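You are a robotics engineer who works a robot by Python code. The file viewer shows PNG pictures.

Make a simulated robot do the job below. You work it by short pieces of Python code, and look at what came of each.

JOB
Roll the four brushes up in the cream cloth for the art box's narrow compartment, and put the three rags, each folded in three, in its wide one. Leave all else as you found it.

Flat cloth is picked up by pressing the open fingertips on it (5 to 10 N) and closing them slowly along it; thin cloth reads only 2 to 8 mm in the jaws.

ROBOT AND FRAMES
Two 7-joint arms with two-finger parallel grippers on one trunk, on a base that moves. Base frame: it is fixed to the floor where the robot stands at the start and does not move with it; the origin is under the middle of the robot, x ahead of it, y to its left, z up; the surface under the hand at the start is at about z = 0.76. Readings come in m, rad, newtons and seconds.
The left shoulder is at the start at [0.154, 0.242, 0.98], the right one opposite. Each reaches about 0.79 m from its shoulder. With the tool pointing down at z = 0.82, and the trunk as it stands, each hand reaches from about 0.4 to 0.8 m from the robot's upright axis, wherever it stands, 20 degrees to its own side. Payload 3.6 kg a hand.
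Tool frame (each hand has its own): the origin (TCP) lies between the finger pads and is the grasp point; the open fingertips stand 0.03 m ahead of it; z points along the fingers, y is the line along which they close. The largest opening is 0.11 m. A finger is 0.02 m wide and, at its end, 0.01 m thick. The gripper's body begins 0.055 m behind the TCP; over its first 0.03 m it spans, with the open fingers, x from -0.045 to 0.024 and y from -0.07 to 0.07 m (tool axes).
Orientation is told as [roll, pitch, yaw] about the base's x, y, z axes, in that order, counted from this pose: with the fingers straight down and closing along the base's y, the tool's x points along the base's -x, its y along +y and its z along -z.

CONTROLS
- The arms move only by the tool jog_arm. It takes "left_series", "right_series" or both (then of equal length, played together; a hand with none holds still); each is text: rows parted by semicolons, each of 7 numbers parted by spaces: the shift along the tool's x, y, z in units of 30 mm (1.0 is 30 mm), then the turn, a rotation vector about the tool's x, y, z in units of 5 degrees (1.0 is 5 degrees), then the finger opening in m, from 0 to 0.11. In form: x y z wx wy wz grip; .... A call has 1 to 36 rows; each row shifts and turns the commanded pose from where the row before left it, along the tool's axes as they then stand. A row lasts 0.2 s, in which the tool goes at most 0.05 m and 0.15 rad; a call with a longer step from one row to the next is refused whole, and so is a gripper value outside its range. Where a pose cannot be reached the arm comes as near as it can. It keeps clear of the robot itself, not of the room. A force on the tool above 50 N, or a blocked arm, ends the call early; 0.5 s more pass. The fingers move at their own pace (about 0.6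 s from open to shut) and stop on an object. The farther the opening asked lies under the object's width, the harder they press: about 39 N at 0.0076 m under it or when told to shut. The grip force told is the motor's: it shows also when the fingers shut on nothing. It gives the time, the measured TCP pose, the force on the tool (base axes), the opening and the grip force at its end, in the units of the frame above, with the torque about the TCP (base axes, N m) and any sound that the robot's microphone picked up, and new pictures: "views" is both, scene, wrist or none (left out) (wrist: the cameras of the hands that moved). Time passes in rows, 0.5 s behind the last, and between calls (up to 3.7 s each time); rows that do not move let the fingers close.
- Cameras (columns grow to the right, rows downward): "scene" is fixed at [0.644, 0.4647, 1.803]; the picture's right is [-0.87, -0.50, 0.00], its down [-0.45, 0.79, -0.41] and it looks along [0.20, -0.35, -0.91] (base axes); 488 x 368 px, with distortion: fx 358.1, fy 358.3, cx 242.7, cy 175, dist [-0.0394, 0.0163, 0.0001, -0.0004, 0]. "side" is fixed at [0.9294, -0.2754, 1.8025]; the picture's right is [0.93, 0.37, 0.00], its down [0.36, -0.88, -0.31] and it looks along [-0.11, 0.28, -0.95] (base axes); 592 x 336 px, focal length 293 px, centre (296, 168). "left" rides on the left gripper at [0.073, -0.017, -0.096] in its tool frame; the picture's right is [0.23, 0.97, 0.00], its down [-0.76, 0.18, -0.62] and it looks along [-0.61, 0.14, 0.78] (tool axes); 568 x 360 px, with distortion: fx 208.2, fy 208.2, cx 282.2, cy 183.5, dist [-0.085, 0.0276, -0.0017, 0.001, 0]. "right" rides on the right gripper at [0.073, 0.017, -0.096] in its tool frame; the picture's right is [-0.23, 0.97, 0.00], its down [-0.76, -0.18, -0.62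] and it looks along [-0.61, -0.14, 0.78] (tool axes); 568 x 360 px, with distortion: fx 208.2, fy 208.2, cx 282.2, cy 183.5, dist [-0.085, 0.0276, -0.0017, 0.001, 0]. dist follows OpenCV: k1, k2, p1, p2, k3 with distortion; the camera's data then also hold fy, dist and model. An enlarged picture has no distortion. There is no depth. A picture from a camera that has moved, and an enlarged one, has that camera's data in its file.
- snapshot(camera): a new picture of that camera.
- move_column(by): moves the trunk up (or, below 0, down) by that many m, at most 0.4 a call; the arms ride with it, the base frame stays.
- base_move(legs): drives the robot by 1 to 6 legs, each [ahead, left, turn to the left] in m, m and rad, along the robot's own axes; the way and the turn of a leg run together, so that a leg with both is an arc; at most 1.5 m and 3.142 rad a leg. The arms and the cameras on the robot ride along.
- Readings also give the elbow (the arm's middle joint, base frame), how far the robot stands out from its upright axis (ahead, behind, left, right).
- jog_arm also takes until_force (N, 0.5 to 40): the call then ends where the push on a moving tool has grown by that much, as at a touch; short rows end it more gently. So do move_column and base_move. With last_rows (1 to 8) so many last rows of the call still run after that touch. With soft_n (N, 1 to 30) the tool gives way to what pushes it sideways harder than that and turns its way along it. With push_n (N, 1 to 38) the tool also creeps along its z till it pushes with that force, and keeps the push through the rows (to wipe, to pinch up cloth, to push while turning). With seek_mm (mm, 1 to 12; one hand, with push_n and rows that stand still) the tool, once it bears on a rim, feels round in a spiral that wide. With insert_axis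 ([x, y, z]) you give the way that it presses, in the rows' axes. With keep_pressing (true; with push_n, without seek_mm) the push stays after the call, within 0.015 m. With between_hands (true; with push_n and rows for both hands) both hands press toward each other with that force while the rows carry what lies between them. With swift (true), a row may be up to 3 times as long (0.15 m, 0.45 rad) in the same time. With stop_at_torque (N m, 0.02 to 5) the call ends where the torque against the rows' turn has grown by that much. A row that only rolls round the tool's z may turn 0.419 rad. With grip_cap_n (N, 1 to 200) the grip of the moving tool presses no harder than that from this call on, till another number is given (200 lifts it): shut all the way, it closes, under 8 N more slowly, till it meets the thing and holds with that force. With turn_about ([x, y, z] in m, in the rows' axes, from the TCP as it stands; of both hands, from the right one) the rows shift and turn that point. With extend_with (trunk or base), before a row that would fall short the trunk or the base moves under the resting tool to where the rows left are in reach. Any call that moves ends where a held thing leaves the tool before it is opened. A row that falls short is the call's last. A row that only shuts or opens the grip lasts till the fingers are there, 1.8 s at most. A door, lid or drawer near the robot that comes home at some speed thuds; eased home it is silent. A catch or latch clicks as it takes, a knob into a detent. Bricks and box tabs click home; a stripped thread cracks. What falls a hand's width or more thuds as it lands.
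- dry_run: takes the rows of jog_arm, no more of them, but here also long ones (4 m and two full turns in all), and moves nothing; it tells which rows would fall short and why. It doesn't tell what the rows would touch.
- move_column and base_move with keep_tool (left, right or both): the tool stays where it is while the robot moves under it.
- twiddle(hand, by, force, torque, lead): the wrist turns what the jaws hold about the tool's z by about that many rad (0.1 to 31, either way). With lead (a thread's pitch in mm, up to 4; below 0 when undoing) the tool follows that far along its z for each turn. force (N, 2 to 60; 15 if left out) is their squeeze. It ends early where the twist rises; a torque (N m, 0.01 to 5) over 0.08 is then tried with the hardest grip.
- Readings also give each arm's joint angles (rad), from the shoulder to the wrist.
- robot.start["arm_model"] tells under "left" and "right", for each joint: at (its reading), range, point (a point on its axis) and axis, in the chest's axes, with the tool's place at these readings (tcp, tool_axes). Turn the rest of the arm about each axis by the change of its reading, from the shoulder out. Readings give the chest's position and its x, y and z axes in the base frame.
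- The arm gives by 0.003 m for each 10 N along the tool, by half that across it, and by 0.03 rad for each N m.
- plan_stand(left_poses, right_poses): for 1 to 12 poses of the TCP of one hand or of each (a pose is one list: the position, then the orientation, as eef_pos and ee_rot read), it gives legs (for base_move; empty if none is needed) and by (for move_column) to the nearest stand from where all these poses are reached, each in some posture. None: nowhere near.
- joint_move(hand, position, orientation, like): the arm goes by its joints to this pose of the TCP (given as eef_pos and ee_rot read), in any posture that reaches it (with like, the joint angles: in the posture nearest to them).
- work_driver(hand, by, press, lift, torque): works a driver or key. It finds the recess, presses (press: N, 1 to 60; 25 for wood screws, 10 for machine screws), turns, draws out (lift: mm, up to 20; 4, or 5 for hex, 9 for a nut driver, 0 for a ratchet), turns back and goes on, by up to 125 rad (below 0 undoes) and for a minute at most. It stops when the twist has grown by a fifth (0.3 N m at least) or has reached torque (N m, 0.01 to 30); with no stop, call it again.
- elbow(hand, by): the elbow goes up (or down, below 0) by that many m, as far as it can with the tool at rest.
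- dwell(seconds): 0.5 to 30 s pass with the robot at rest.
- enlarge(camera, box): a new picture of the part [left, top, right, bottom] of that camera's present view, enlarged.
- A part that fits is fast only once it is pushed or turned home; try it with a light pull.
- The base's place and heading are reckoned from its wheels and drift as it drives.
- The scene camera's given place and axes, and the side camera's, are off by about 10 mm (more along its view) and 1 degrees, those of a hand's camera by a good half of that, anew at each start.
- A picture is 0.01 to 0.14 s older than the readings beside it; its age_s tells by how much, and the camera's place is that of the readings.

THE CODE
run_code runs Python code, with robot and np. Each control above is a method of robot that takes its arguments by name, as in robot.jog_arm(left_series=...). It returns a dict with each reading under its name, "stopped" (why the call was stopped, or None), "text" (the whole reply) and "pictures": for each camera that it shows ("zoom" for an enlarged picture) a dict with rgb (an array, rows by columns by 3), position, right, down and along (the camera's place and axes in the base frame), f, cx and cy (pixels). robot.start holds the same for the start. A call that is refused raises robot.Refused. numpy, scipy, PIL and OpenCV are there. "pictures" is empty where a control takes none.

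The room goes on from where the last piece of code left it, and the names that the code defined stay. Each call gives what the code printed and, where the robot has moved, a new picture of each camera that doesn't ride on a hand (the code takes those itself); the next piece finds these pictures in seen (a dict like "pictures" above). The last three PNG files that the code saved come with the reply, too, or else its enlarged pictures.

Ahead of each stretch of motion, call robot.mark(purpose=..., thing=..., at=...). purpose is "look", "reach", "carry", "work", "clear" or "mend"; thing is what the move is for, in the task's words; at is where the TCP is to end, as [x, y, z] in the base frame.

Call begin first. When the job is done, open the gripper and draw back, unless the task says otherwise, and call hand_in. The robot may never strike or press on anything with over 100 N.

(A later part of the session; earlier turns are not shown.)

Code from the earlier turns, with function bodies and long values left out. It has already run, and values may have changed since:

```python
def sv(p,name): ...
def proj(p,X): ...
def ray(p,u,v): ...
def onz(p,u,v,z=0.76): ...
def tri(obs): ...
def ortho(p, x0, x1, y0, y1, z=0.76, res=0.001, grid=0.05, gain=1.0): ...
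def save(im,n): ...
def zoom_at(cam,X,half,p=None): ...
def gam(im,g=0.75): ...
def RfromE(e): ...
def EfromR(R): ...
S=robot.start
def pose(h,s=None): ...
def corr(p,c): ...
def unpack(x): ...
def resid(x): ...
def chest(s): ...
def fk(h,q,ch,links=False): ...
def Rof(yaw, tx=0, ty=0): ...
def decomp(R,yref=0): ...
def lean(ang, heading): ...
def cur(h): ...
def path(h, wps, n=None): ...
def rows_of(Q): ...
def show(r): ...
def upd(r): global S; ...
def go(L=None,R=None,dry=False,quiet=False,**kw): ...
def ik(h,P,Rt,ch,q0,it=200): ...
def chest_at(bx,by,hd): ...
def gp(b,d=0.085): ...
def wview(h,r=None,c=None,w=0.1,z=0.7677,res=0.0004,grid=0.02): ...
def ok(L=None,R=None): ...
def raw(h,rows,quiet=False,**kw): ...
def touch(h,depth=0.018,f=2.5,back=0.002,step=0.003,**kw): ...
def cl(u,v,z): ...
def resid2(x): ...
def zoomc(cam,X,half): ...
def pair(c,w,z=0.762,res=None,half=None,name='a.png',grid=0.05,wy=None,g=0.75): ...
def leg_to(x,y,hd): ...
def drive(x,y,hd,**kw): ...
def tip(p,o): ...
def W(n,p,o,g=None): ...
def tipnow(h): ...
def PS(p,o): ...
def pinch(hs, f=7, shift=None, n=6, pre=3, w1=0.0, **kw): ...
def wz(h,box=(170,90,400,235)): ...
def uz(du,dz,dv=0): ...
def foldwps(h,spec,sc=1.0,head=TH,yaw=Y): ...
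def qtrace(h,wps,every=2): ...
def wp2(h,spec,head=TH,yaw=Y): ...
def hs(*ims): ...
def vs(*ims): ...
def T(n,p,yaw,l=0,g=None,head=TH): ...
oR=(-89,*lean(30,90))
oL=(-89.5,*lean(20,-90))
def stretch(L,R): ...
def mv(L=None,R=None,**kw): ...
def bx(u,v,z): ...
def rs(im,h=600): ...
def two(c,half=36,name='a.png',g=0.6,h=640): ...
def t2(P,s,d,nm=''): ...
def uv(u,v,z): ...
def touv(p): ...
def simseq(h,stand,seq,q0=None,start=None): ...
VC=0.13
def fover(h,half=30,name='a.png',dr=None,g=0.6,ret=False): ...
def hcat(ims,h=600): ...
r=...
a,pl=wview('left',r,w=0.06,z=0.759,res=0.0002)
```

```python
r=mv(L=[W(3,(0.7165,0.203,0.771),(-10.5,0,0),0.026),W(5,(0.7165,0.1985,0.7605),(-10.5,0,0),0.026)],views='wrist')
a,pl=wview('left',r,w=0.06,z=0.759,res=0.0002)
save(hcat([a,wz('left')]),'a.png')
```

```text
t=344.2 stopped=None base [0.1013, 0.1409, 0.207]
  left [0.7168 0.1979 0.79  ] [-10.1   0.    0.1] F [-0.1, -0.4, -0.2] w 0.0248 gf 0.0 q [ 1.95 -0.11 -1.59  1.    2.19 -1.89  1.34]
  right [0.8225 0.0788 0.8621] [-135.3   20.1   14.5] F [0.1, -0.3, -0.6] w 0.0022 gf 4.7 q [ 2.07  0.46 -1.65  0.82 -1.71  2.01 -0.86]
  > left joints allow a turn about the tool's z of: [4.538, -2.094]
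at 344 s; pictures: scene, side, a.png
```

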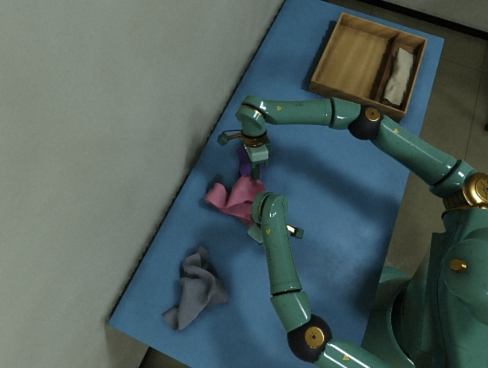

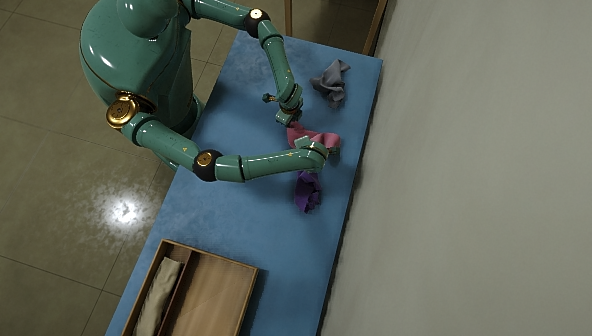

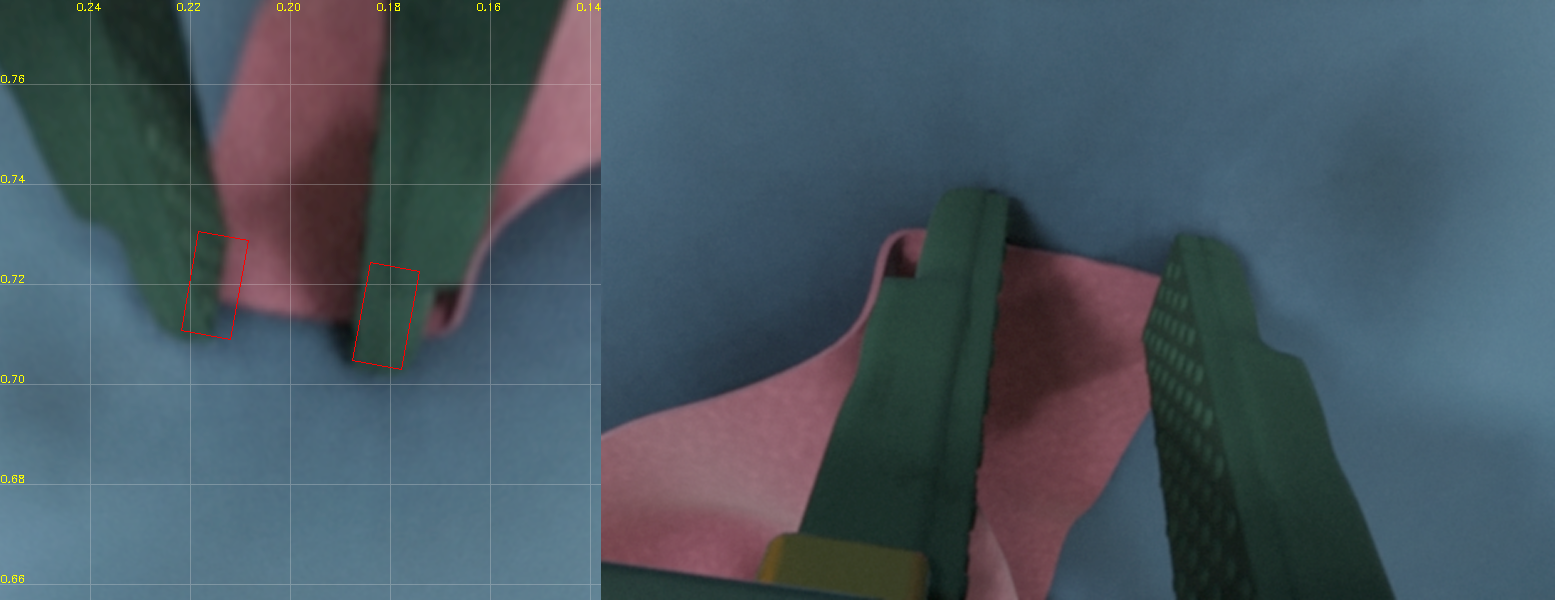

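```python
r=pinch(['left'],f=7,pre=3)
assert 0.001<S['left_gripper_width']<0.006
VC=0.13
oL=(5.5,*lean(25,-45)); oR=(-174.5,*lean(25,55))
robot.mark(purpose='work',thing='pink rag',at=uv(0.60,VC,1.08).tolist())
r=mv(L=[W(3,(0.712,0.205,0.81),(-8,*lean(6,-50)),0.0),W(8,(0.69,0.245,0.94),(0,*lean(20,-45)),0.0),W(15,uv(0.60,VC+0.08,1.05),oL,0.0)],
     R=[W(3,(0.80,0.09,0.865),(-143,*lean(25,110)),0.0),W(8,(0.745,0.10,0.955),(-162,*lean(25,75)),0.0),W(15,uv(0.60,VC-0.08,1.05),oR,0.0)],views='wrist')
save(gam(np.hstack([r['pictures']['left']['rgb'],r['pictures']['right']['rgb']])),'a.png')
two(uv(0.6,VC,0.93),90,'b.png')
```

```text
t=348.2 stopped=None base [0.1013, 0.1409, 0.207]
  left [0.7164 0.1983 0.7875] [-10.2  -0.2  -0.4] F [0.9, -0.5, 6.9] w 0.0 gf 30.3 q [ 1.94 -0.1  -1.59  1.02  2.17 -1.88  1.34]
  right [0.822  0.0787 0.8621] [-135.3   20.1   14.5] F [0.1, -0.1, -0.3] w 0.0022 gf 5.4 q [ 2.07  0.46 -1.65  0.82 -1.71  2.01 -0.86]
  > left joints allow a turn about the tool's z of: [4.538, -2.094]
Traceback (most recent call last):
  File "code107", line 2, in <module>
    assert 0.001<S['left_gripper_width']<0.006
           ^^^^^^^^^^^^^^^^^^^^^^^^^^^^^^^^^^^
AssertionError
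at 348 s; pictures: scene, side
```

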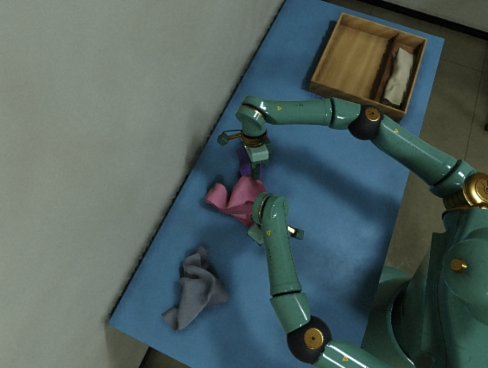

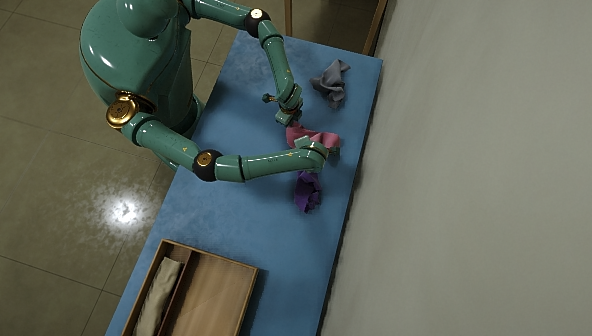

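```python
save(hcat([wz('left',(220,100,350,182)),wz('right',(220,100,350,182))],480),'a.png'); fl=fover('left',30,'b.png',dr=np.array([0.001,-0.002,0])); print(r['text'][:900])
```

```text
time_s: 348.2
left_eef_pos: [0.7164, 0.1983, 0.7875]
left_ee_rot: [-0.002, -0.007, -0.178]
left_contact_force: [0.9, -0.5, 6.9]
left_mean force: [0.11, -0.52, 6.43]
left_moment: [0.01, 0.01, 0.01]
left_gripper_width: 0.0
left_grasp_force: 30.3
left_joint angles: [1.943, -0.105, -1.588, 1.018, 2.169, -1.876, 1.335]
left_elbow: [0.5161, 0.409, 0.9832]
right_eef_pos: [0.822, 0.0787, 0.8621]
right_ee_rot: [-0.428, 0.066, -2.375]
right_contact_force: [0.1, -0.1, -0.3]
right_mean force: [0.07, -0.29, -0.31]
right_moment: [0.04, 0.04, 0.0]
right_gripper_width: 0.0022
right_grasp_force: 5.4
right_joint angles: [2.068, 0.456, -1.653, 0.817, -1.709, 2.011, -0.855]
right_elbow: [0.6101, -0.116, 1.018]
left joints allow a turn about the tool's z of: [4.538, -2.094]
trunk travel left (down, up): [-0.106, 0.657]
robot x, y, heading: [0.1013, 0.1409, 0.207]
stands out: [0.81, 0.32, 0.3, 0.42]
chest pos
at 348 s; pictures: a.png, b.png
```

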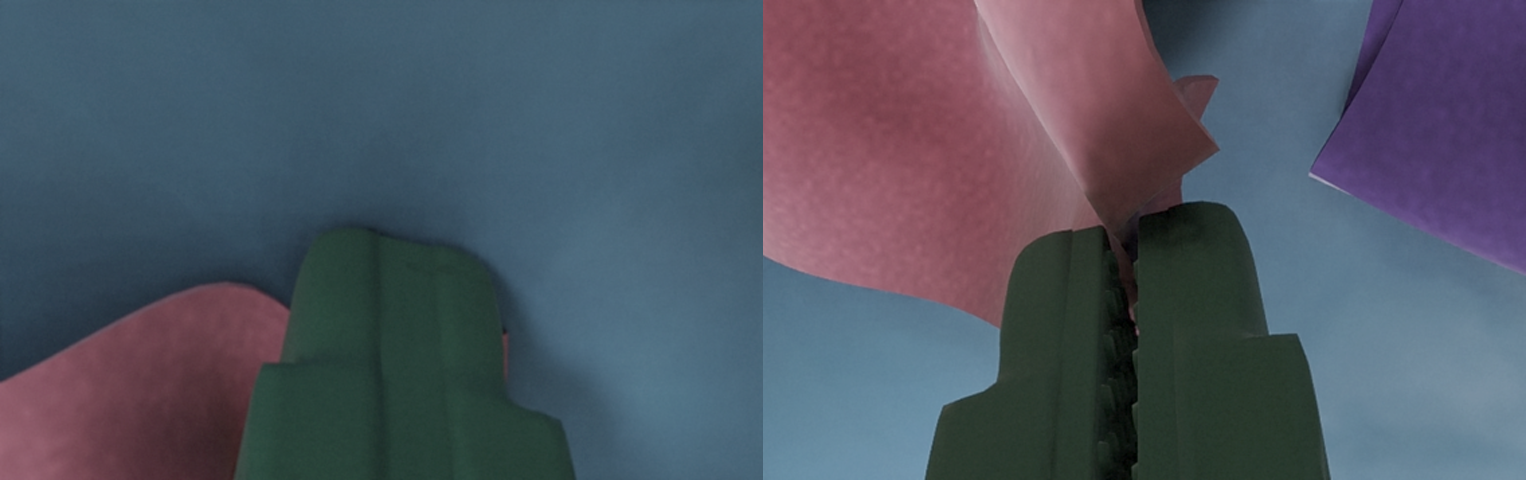

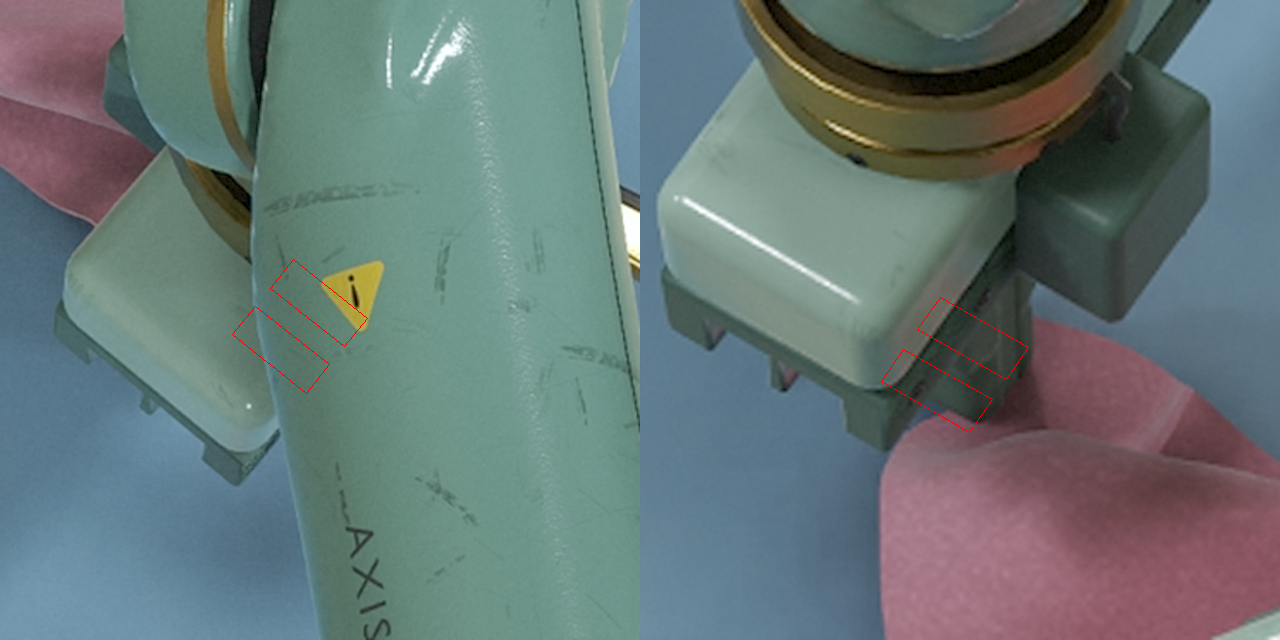

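```python
VC=0.13
oL=(5.5,*lean(25,-45)); oR=(-174.5,*lean(25,55))
robot.mark(purpose='work',thing='pink rag',at=uv(0.60,VC,1.08).tolist())
r=mv(L=[W(4,(0.712,0.207,0.82),(-8,*lean(8,-50)),0.0)],R=[W(4,(0.80,0.09,0.865),(-143,*lean(25,110)),0.0)],views='wrist')
save(hcat([wz('left'),wz('right')],480),'a.png'); fl=fover('left',60,'b.png',dr=np.array([0.001,-0.002,0]))
```

```text
t=349.5 stopped=None base [0.1013, 0.1409, 0.207]
  left [0.7097 0.2101 0.8468] [-7.9 -5.8 -4.9] F [0.1, 0.0, 0.0] w 0.0 gf 30.4 q [ 2.03  0.04 -1.52  1.23  2.19 -1.83  1.43]
  right [0.805  0.0779 0.8925] [-142.8   23.7    8.7] F [0.0, -0.4, -0.3] w 0.0022 gf 5.6 q [ 2.09  0.61 -1.55  1.11 -1.7   1.88 -0.51]
  > left joints allow a turn about the tool's z of: [4.887, -2.094] | right joints allow a turn about the tool's z of: [3.491, -2.443]
at 349 s; pictures: scene, side, a.png, b.png
```

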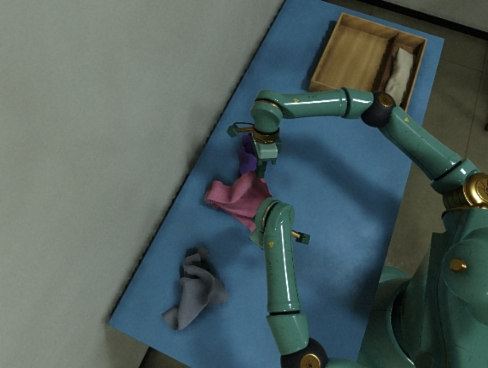

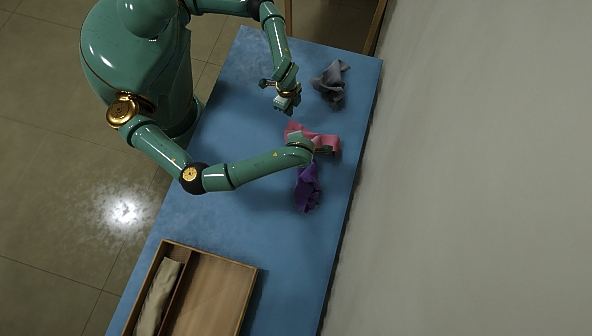

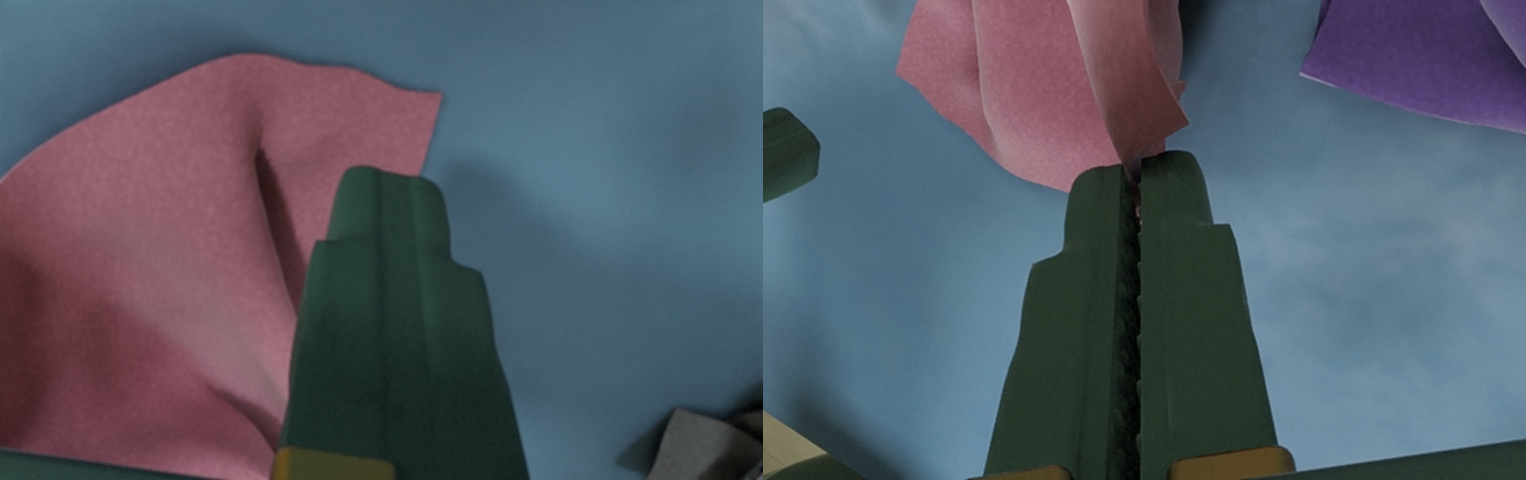

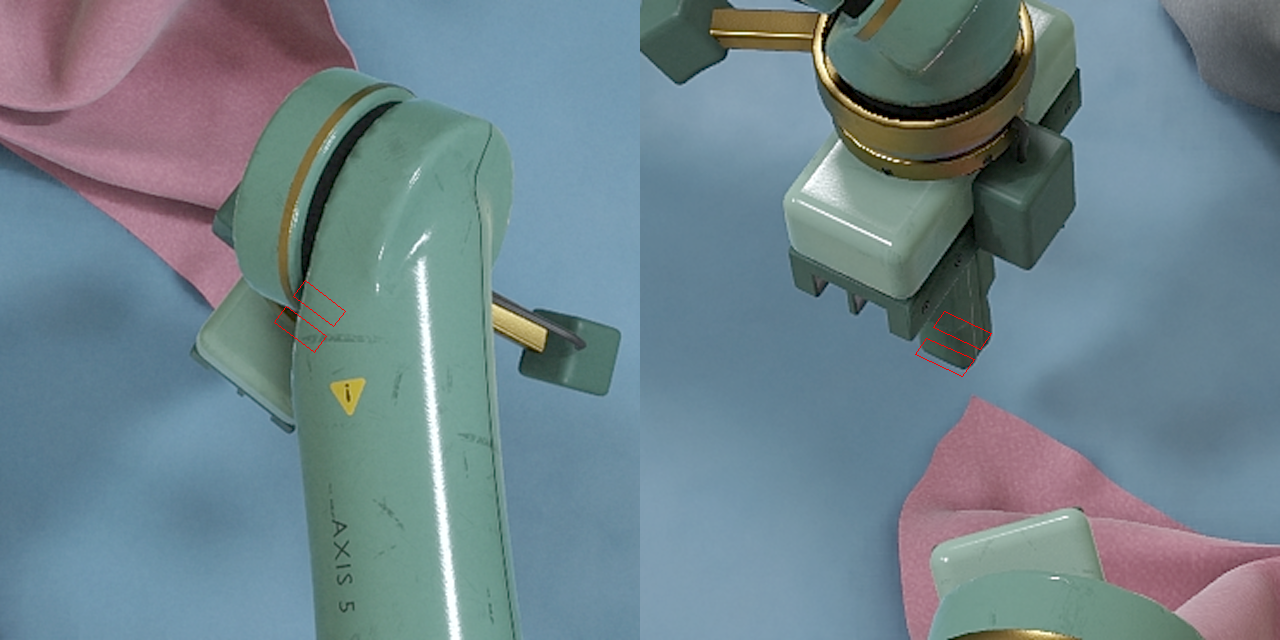

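```python
a,pl=wview('left',r,c=(0.72,0.19),w=0.06,z=0.759,res=0.0002)
save(a,'a.png'); pair((0.76,0.17),0.12,name='b.png',grid=0.02)
```

```text
at 349 s; pictures: a.png, b.png
```

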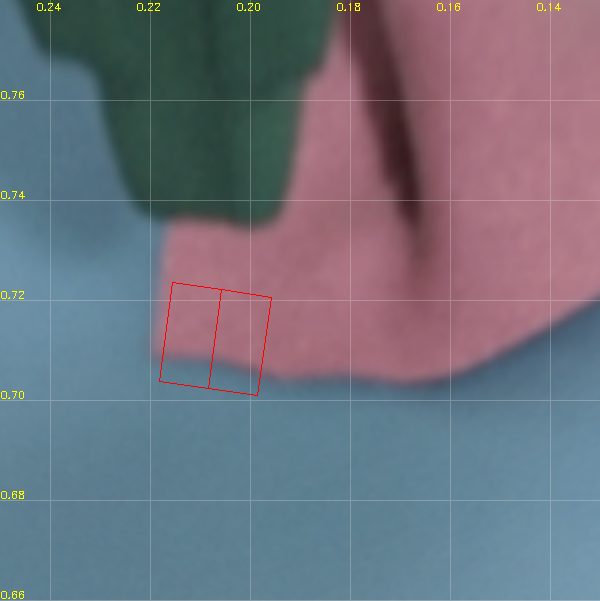

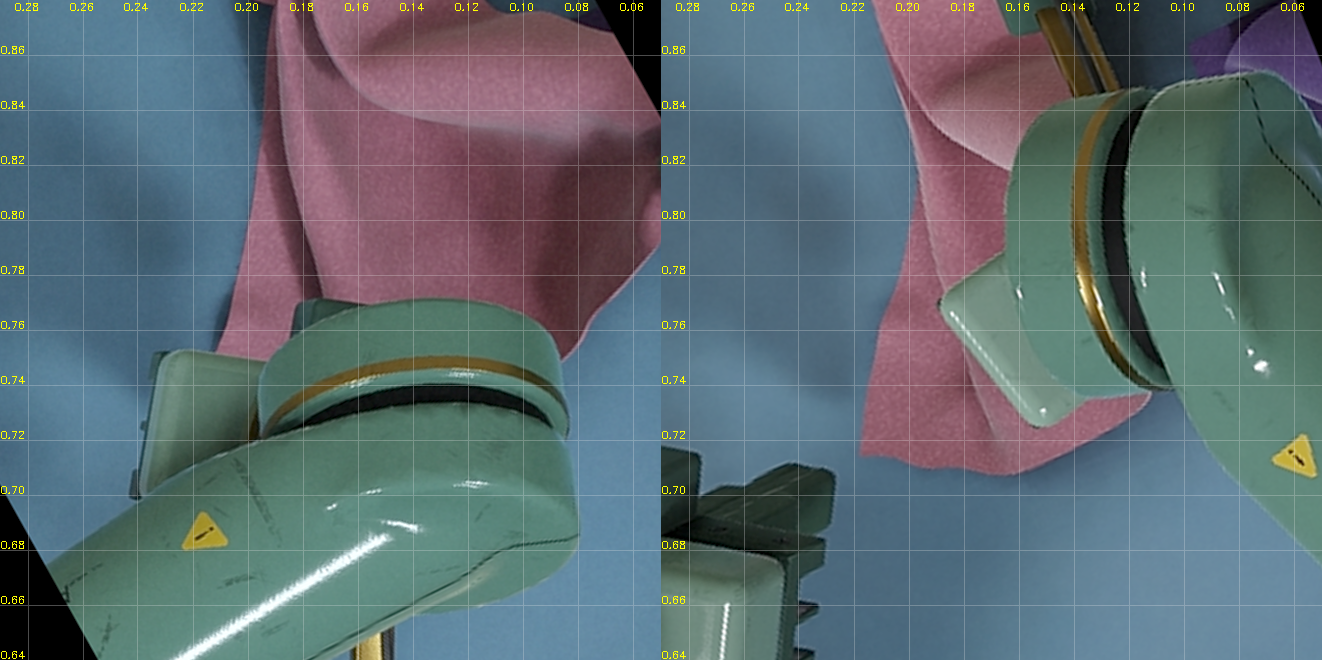

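```python
robot.mark(purpose='mend',thing='pink rag',at=[0.7112,0.19,0.787])
r=mv(L=[W(3,(0.711,0.194,0.785),(-6,0,0),0.034),W(6,(0.7112,0.190,0.760),(-6,0,0),0.034)],views='wrist')
a,pl=wview('left',r,w=0.06,z=0.759,res=0.0002); z0=wz('left')
r=pinch(['left'],f=7,pre=3,n=9)
save(hcat([a,z0],480),'a.png'); save(wz('left'),'b.png')
```

```text
t=351.0 stopped=None base [0.1013, 0.1409, 0.207]
  left [0.7109 0.1895 0.7902] [-6.4 -0.2 -0.1] F [0.0, -0.3, 0.3] w 0.0346 gf 0.1 q [ 1.96 -0.12 -1.6   1.02  2.19 -1.87  1.42]
  right [0.8049 0.0779 0.8921] [-142.7   23.7    8.8] F [0.1, -0.4, -0.3] w 0.0022 gf 5.3 q [ 2.09  0.61 -1.55  1.11 -1.7   1.88 -0.51]
  > left joints allow a turn about the tool's z of: [4.712, -1.92]
t=355.9 stopped=None base [0.1013, 0.1409, 0.207]
  left [0.7118 0.1892 0.7878] [-6.4  0.   0. ] F [-1.5, 0.3, 6.6] w 0.0024 gf 39.1 q [ 1.95 -0.13 -1.6   1.01  2.18 -1.87  1.42]
  right [0.8045 0.0779 0.8923] [-142.7   23.7    8.8] F [0.1, -0.2, -0.3] w 0.0022 gf 5.4 q [ 2.09  0.61 -1.55  1.11 -1.7   1.88 -0.51]
  > left joints allow a turn about the tool's z of: [4.712, -1.92]
at 356 s; pictures: scene, side, a.png, b.png
```

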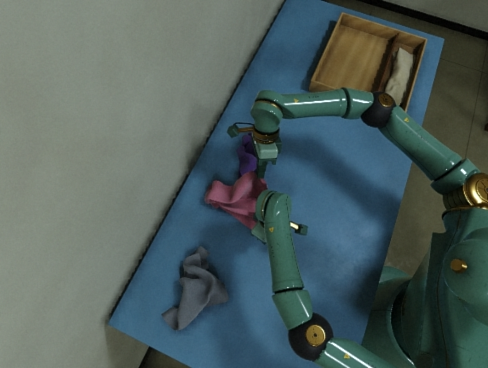

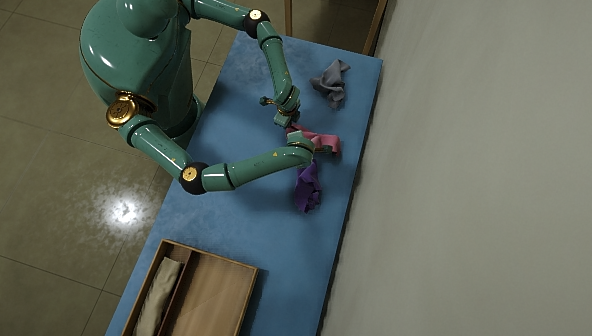

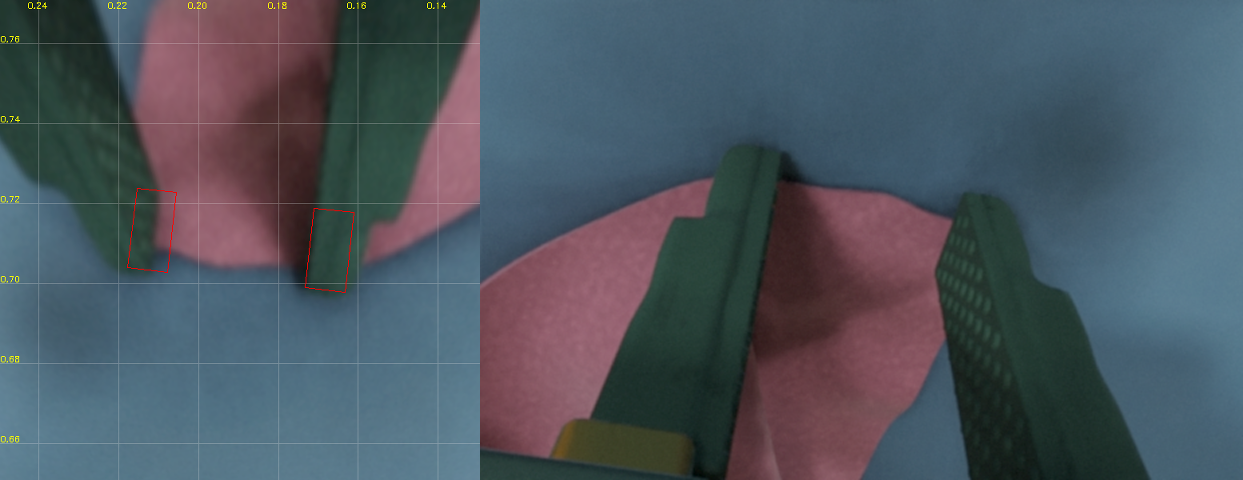

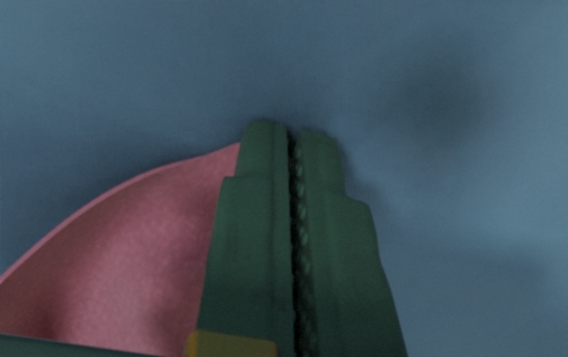

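```python
robot.mark(purpose='work',thing='pink rag',at=uv(0.60,VC,1.08).tolist())
r=mv(L=[W(3,(0.712,0.200,0.815),(-5,*lean(8,-50)),0.0),W(8,(0.69,0.24,0.94),(0,*lean(20,-45)),0.0),W(14,uv(0.60,VC+0.075,1.05),oL,0.0)],
     R=[W(3,(0.79,0.095,0.885),(-148,*lean(25,105)),0.0),W(8,(0.74,0.105,0.96),(-162,*lean(25,75)),0.0),W(14,uv(0.60,VC-0.075,1.05),oR,0.0)],views='wrist',grip_cap_n=45)
save(gam(np.hstack([r['pictures']['left']['rgb'],r['pictures']['right']['rgb']])),'a.png')
two(uv(0.6,VC,0.93),90,'b.png')
```

```text
t=359.2 stopped=None base [0.1013, 0.1409, 0.207]
  left [0.567  0.2713 1.0741] [  5.6 -17.8 -17.9] F [0.5, 0.1, 0.2] w 0.0022 gf 38.3 q [ 2.51  0.51 -1.34  1.84  2.56 -1.8   1.92]
  right [0.5836 0.1025 1.077 ] [-174.8   20.5  -14.8] F [-0.1, 0.0, -0.1] w 0.0022 gf 5.0 q [ 2.49  0.78 -1.24  2.03 -1.81  2.    0.85]
  > left joints allow a turn about the tool's z of: [5.76, -1.396] | right joints allow a turn about the tool's z of: [2.618, -3.84]
at 361 s; pictures: scene, side, a.png, b.png
```

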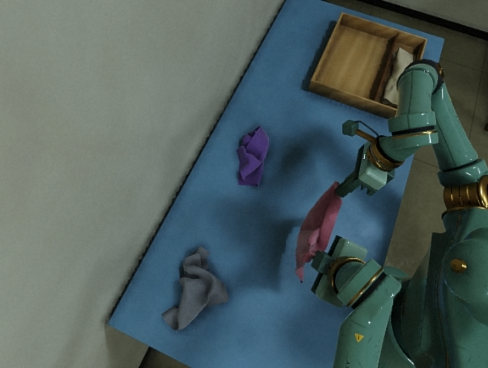

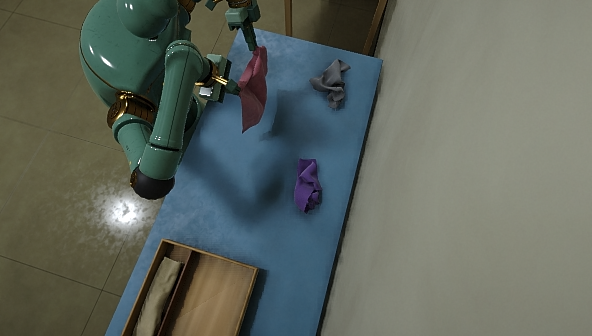

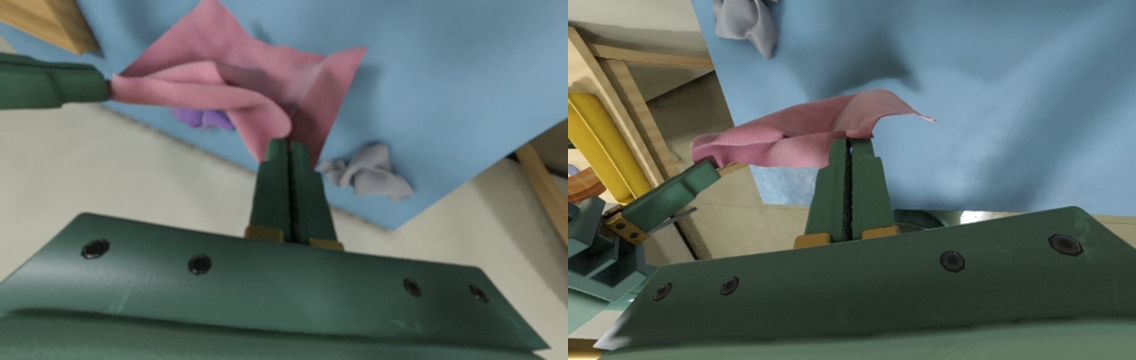

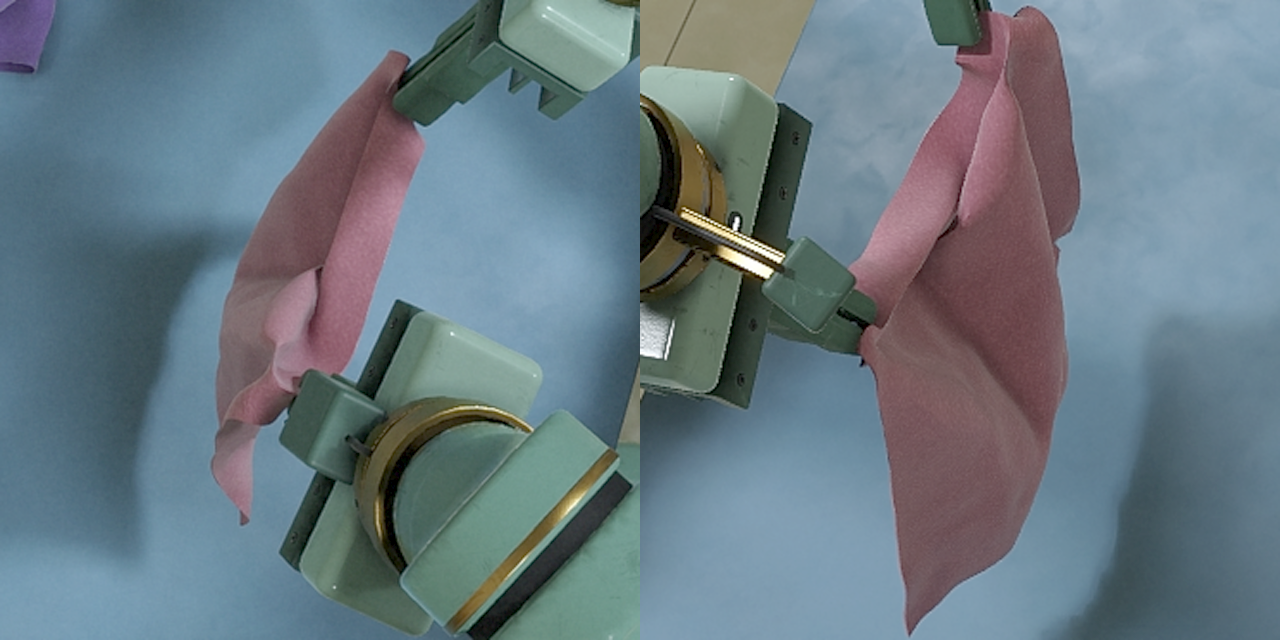

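```python
H=two(uv(0.6,VC,0.93),90,'b.png')
pl=corr(r['pictures']['left'],np.zeros(6)); pr=corr(r['pictures']['right'],np.zeros(6))
print('LB',tri([(H[0],245,523),(pl,367,47)]))
print('RB',tri([(H[1],912-640,635),(pr,367,121)]))
print(tipnow('left'),tipnow('right'))
zl=robot.enlarge(camera='left',box=[80,0,400,200])['pictures']['zoom']; zr=robot.enlarge(camera='right',box=[100,50,400,240])['pictures']['zoom']
save(hcat([gam(zl['rgb']),gam(zr['rgb'])],480),'a.png')
```

```text
LB (array([0.5591, 0.2834, 0.8231]), [0.001961203382428083, 0.0019612033824280995])
RB (array([0.5844, 0.0686, 0.805 ]), [0.009670281318922213, 0.00967028131892222])
[0.5761 0.2623 1.047 ] [0.5911 0.1129 1.0499]
at 363 s; pictures: b.png, a.png
```

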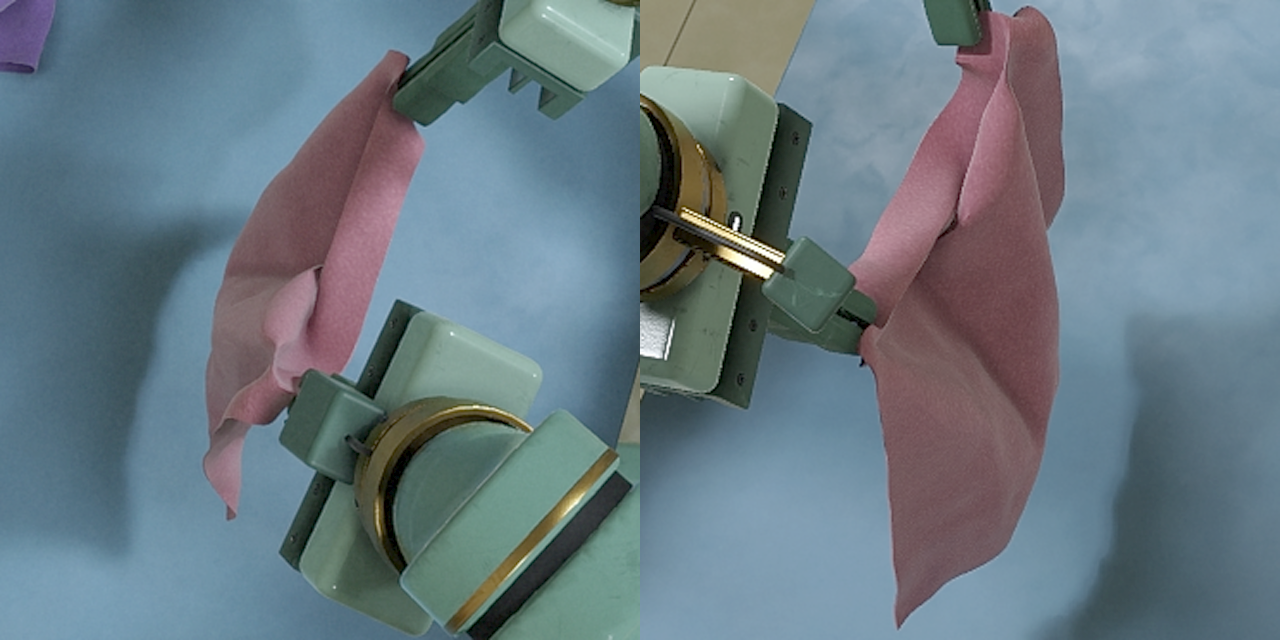

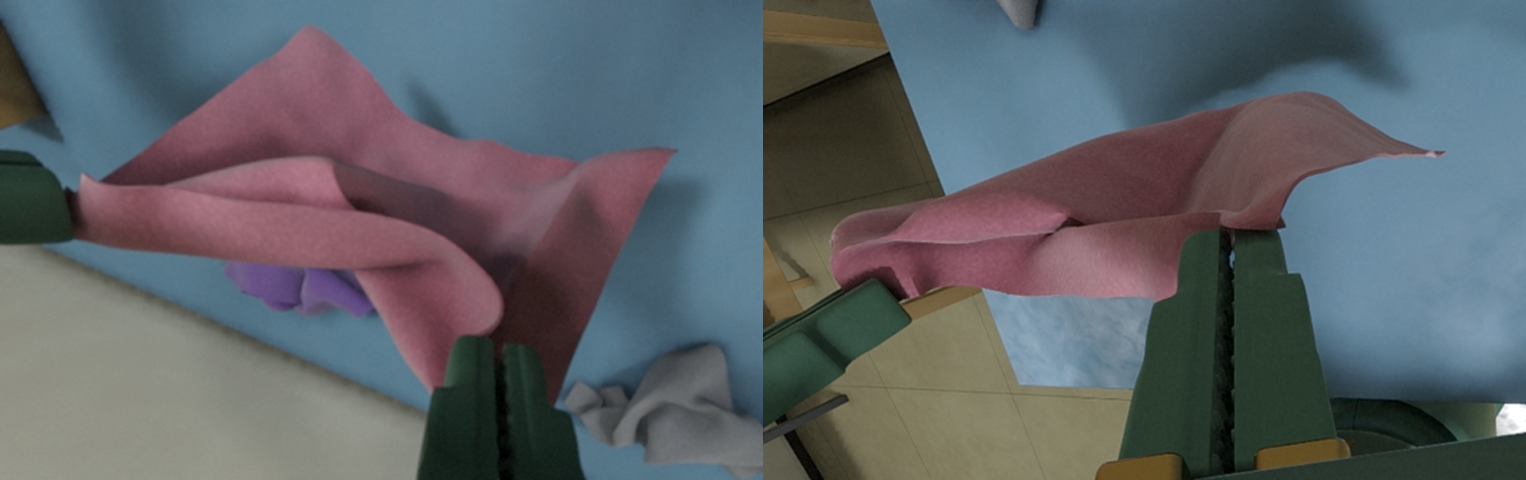

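```python
oL=(5.5,*lean(15,-60)); oR=(-174.5,*lean(15,70))
robot.mark(purpose='work',thing='pink rag',at=uv(0.50,VC,1.05).tolist())
r=mv(L=[W(9,uv(0.50,VC+0.087,1.025),oL,0.0)],R=[W(9,uv(0.50,VC-0.085,1.028),oR,0.0)],views='wrist')
def wboth(name='a.png',bl=(60,0,420,228),br=(60,0,420,228)):
    zl=robot.enlarge(camera='left',box=list(bl))['pictures']['zoom']; zr=robot.enlarge(camera='right',box=list(br))['pictures']['zoom']
    save(hcat([gam(zl['rgb']),gam(zr['rgb'])],480),name); return zl,zr
wboth(); H=two(uv(0.5,VC,0.93),90,'b.png')
```

```text
t=365.1 stopped=None base [0.1013, 0.1409, 0.207]
  left [0.4732 0.2698 1.0538] [  5.8 -13.   -7.6] F [-0.1, 0.0, -0.2] w 0.0022 gf 39.4 q [ 2.61  0.55 -1.36  2.04  2.82 -1.83  2.1 ]
  right [0.4909 0.0849 1.0568] [-174.4   14.    -5.1] F [0.1, 0.0, -0.2] w 0.0022 gf 4.8 q [ 2.5   0.76 -1.13  2.2  -1.61  2.11  1.04]
  > left joints allow a turn about the tool's z of: [5.411, -1.047] | right joints allow a turn about the tool's z of: [1.92, -4.014]
at 366 s; pictures: scene, side, a.png, b.png
```

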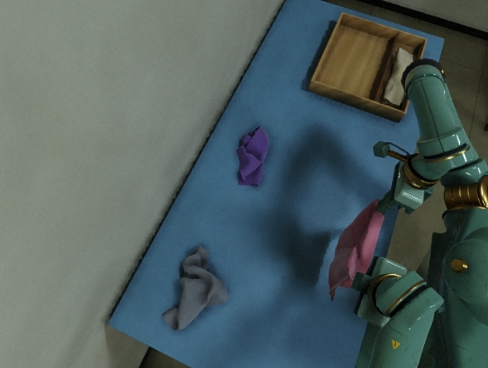

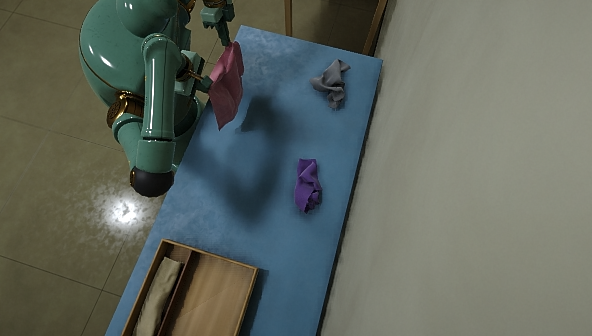

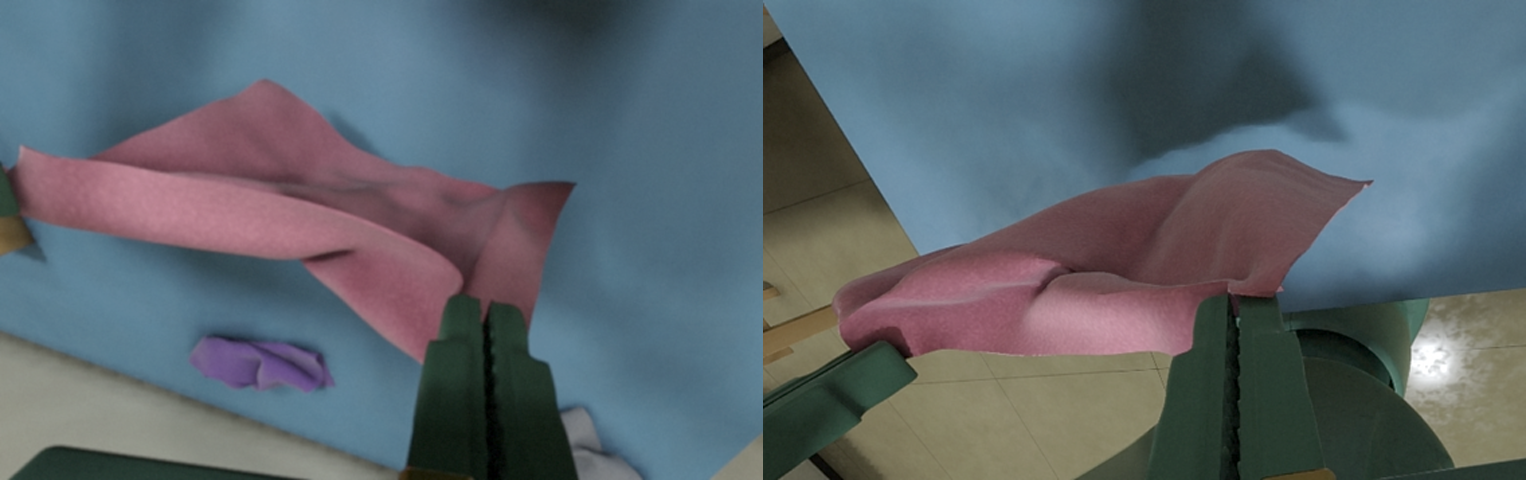

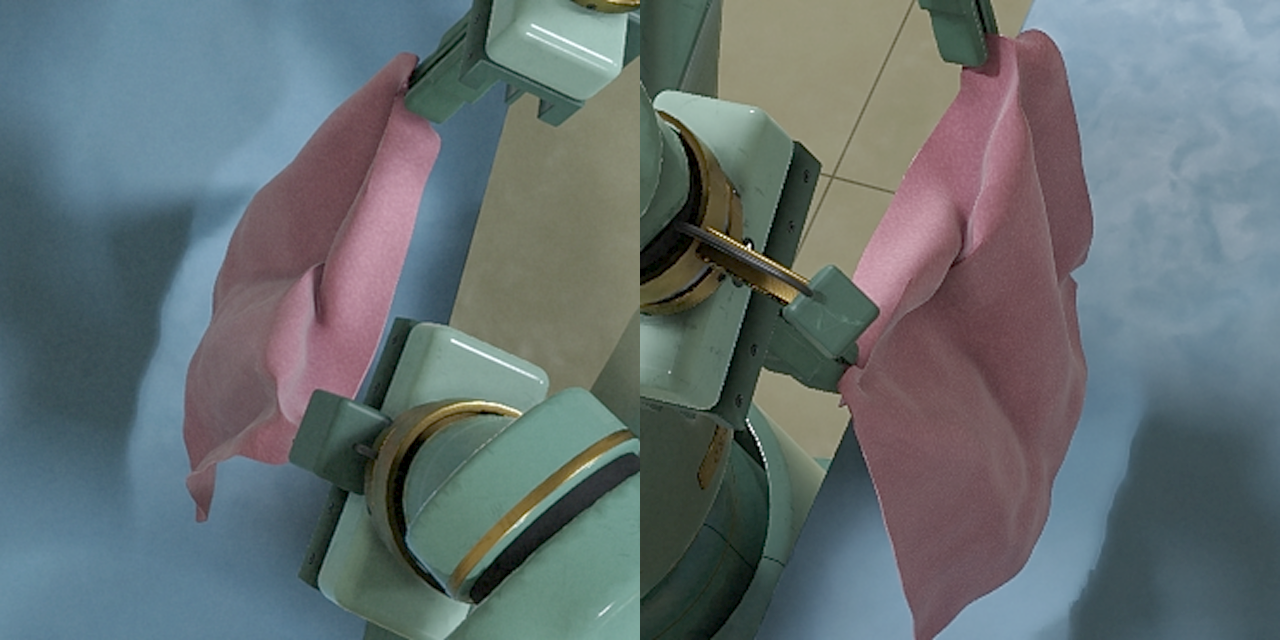

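```python
def both(seq,vl,vr,oL,oR,dz=0.004,gl=0.0,gr=0.0,du=0.0,vc=None):
    vc=VC if vc is None else vc
    L=[W(n,uv(u,vc+vl,z),oL,gl) for n,u,z in seq]; R=[W(n,uv(u+du,vc-vr,z+dz),oR,gr) for n,u,z in seq]
    return dict(L=L,R=R)
oL=(5.5,*lean(12,-84.5)); oR=(-174.5,*lean(12,95.5))
robot.mark(purpose='work',thing='pink rag',at=uv(0.765,VC,0.82).tolist())
r=mv(**both([(4,0.53,0.995),(9,0.60,0.93),(14,0.68,0.86),(19,0.74,0.805),(22,0.765,0.79)],0.09,0.088,oL,oR),views='wrist')
wboth(); pair((0.63,0.19),0.2,name='b.png')
```

```text
t=370.6 stopped=None base [0.1013, 0.1409, 0.207]
  left [0.7392 0.2991 0.8185] [  5.3 -12.1  -1. ] F [0.1, 0.1, 0.1] w 0.0022 gf 39.2 q [ 1.96  0.22 -1.49  1.15  2.25 -1.8   1.38]
  right [0.7573 0.1103 0.8219] [-174.5   11.9    1.2] F [0.0, -0.2, 0.0] w 0.0022 gf 4.6 q [ 2.01  0.64 -1.55  1.51 -1.95  1.74  0.45]
  > left joints allow a turn about the tool's z of: [4.887, -2.094] | right joints allow a turn about the tool's z of: [2.967, -3.491]
at 371 s; pictures: scene, side, a.png, b.png
```

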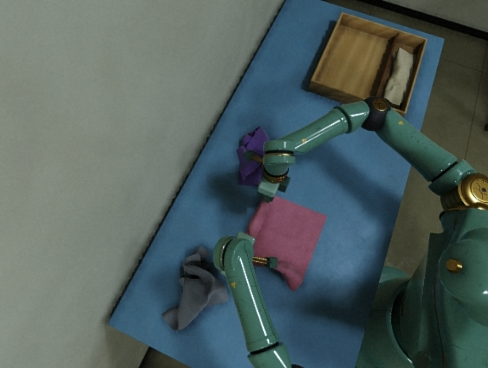

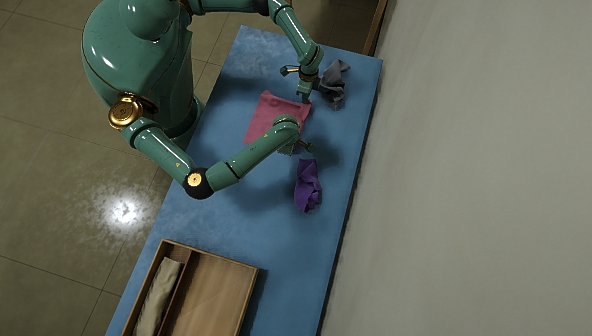

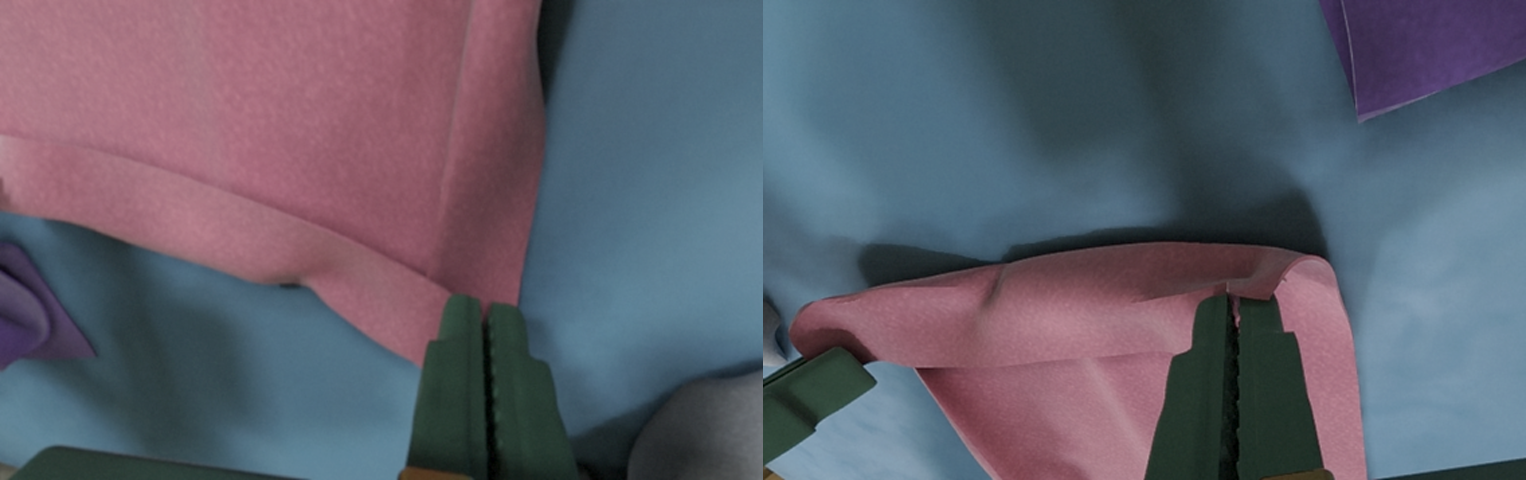

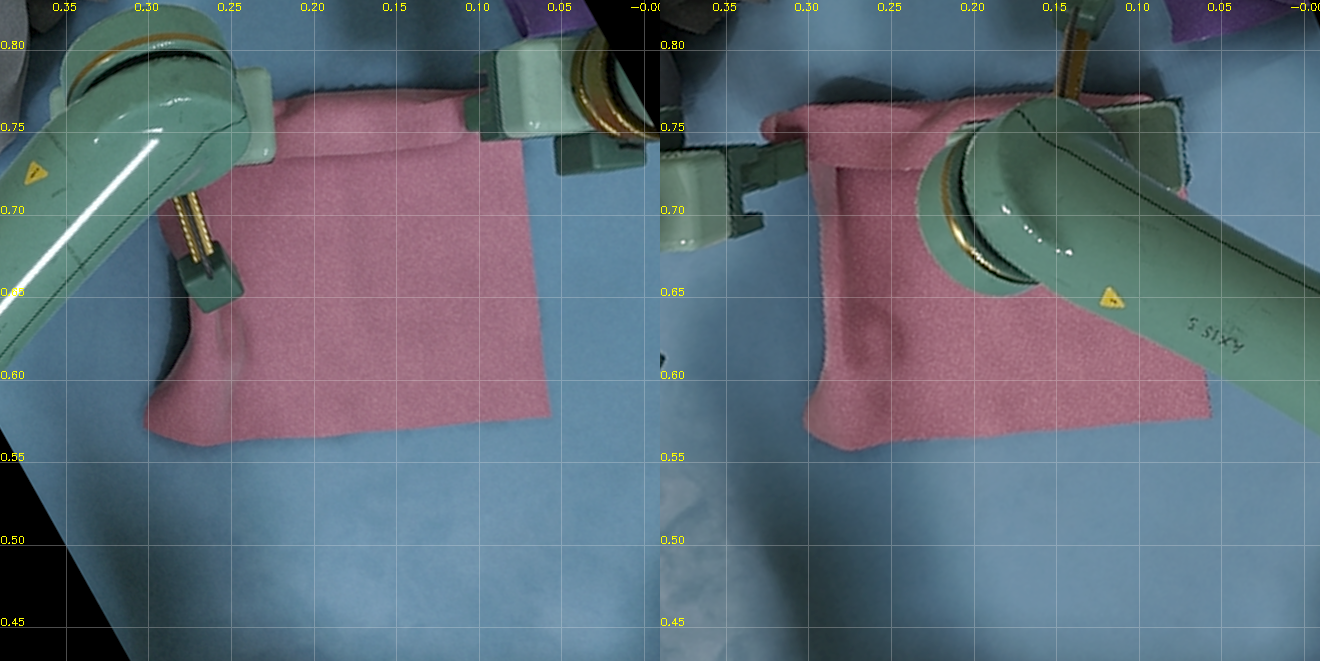

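```python
H=two([0.64,0.27,0.765],50,'a.png')
zl=robot.enlarge(camera='left',box=[130,0,430,190])['pictures']['zoom']; pl=robot.snapshot(camera='left')['pictures']['left']
pr=robot.snapshot(camera='right')['pictures']['right']
save(gam(np.hstack([pl['rgb'],pr['rgb']])),'b.png')
```

```text
at 371 s; pictures: a.png, b.png
```

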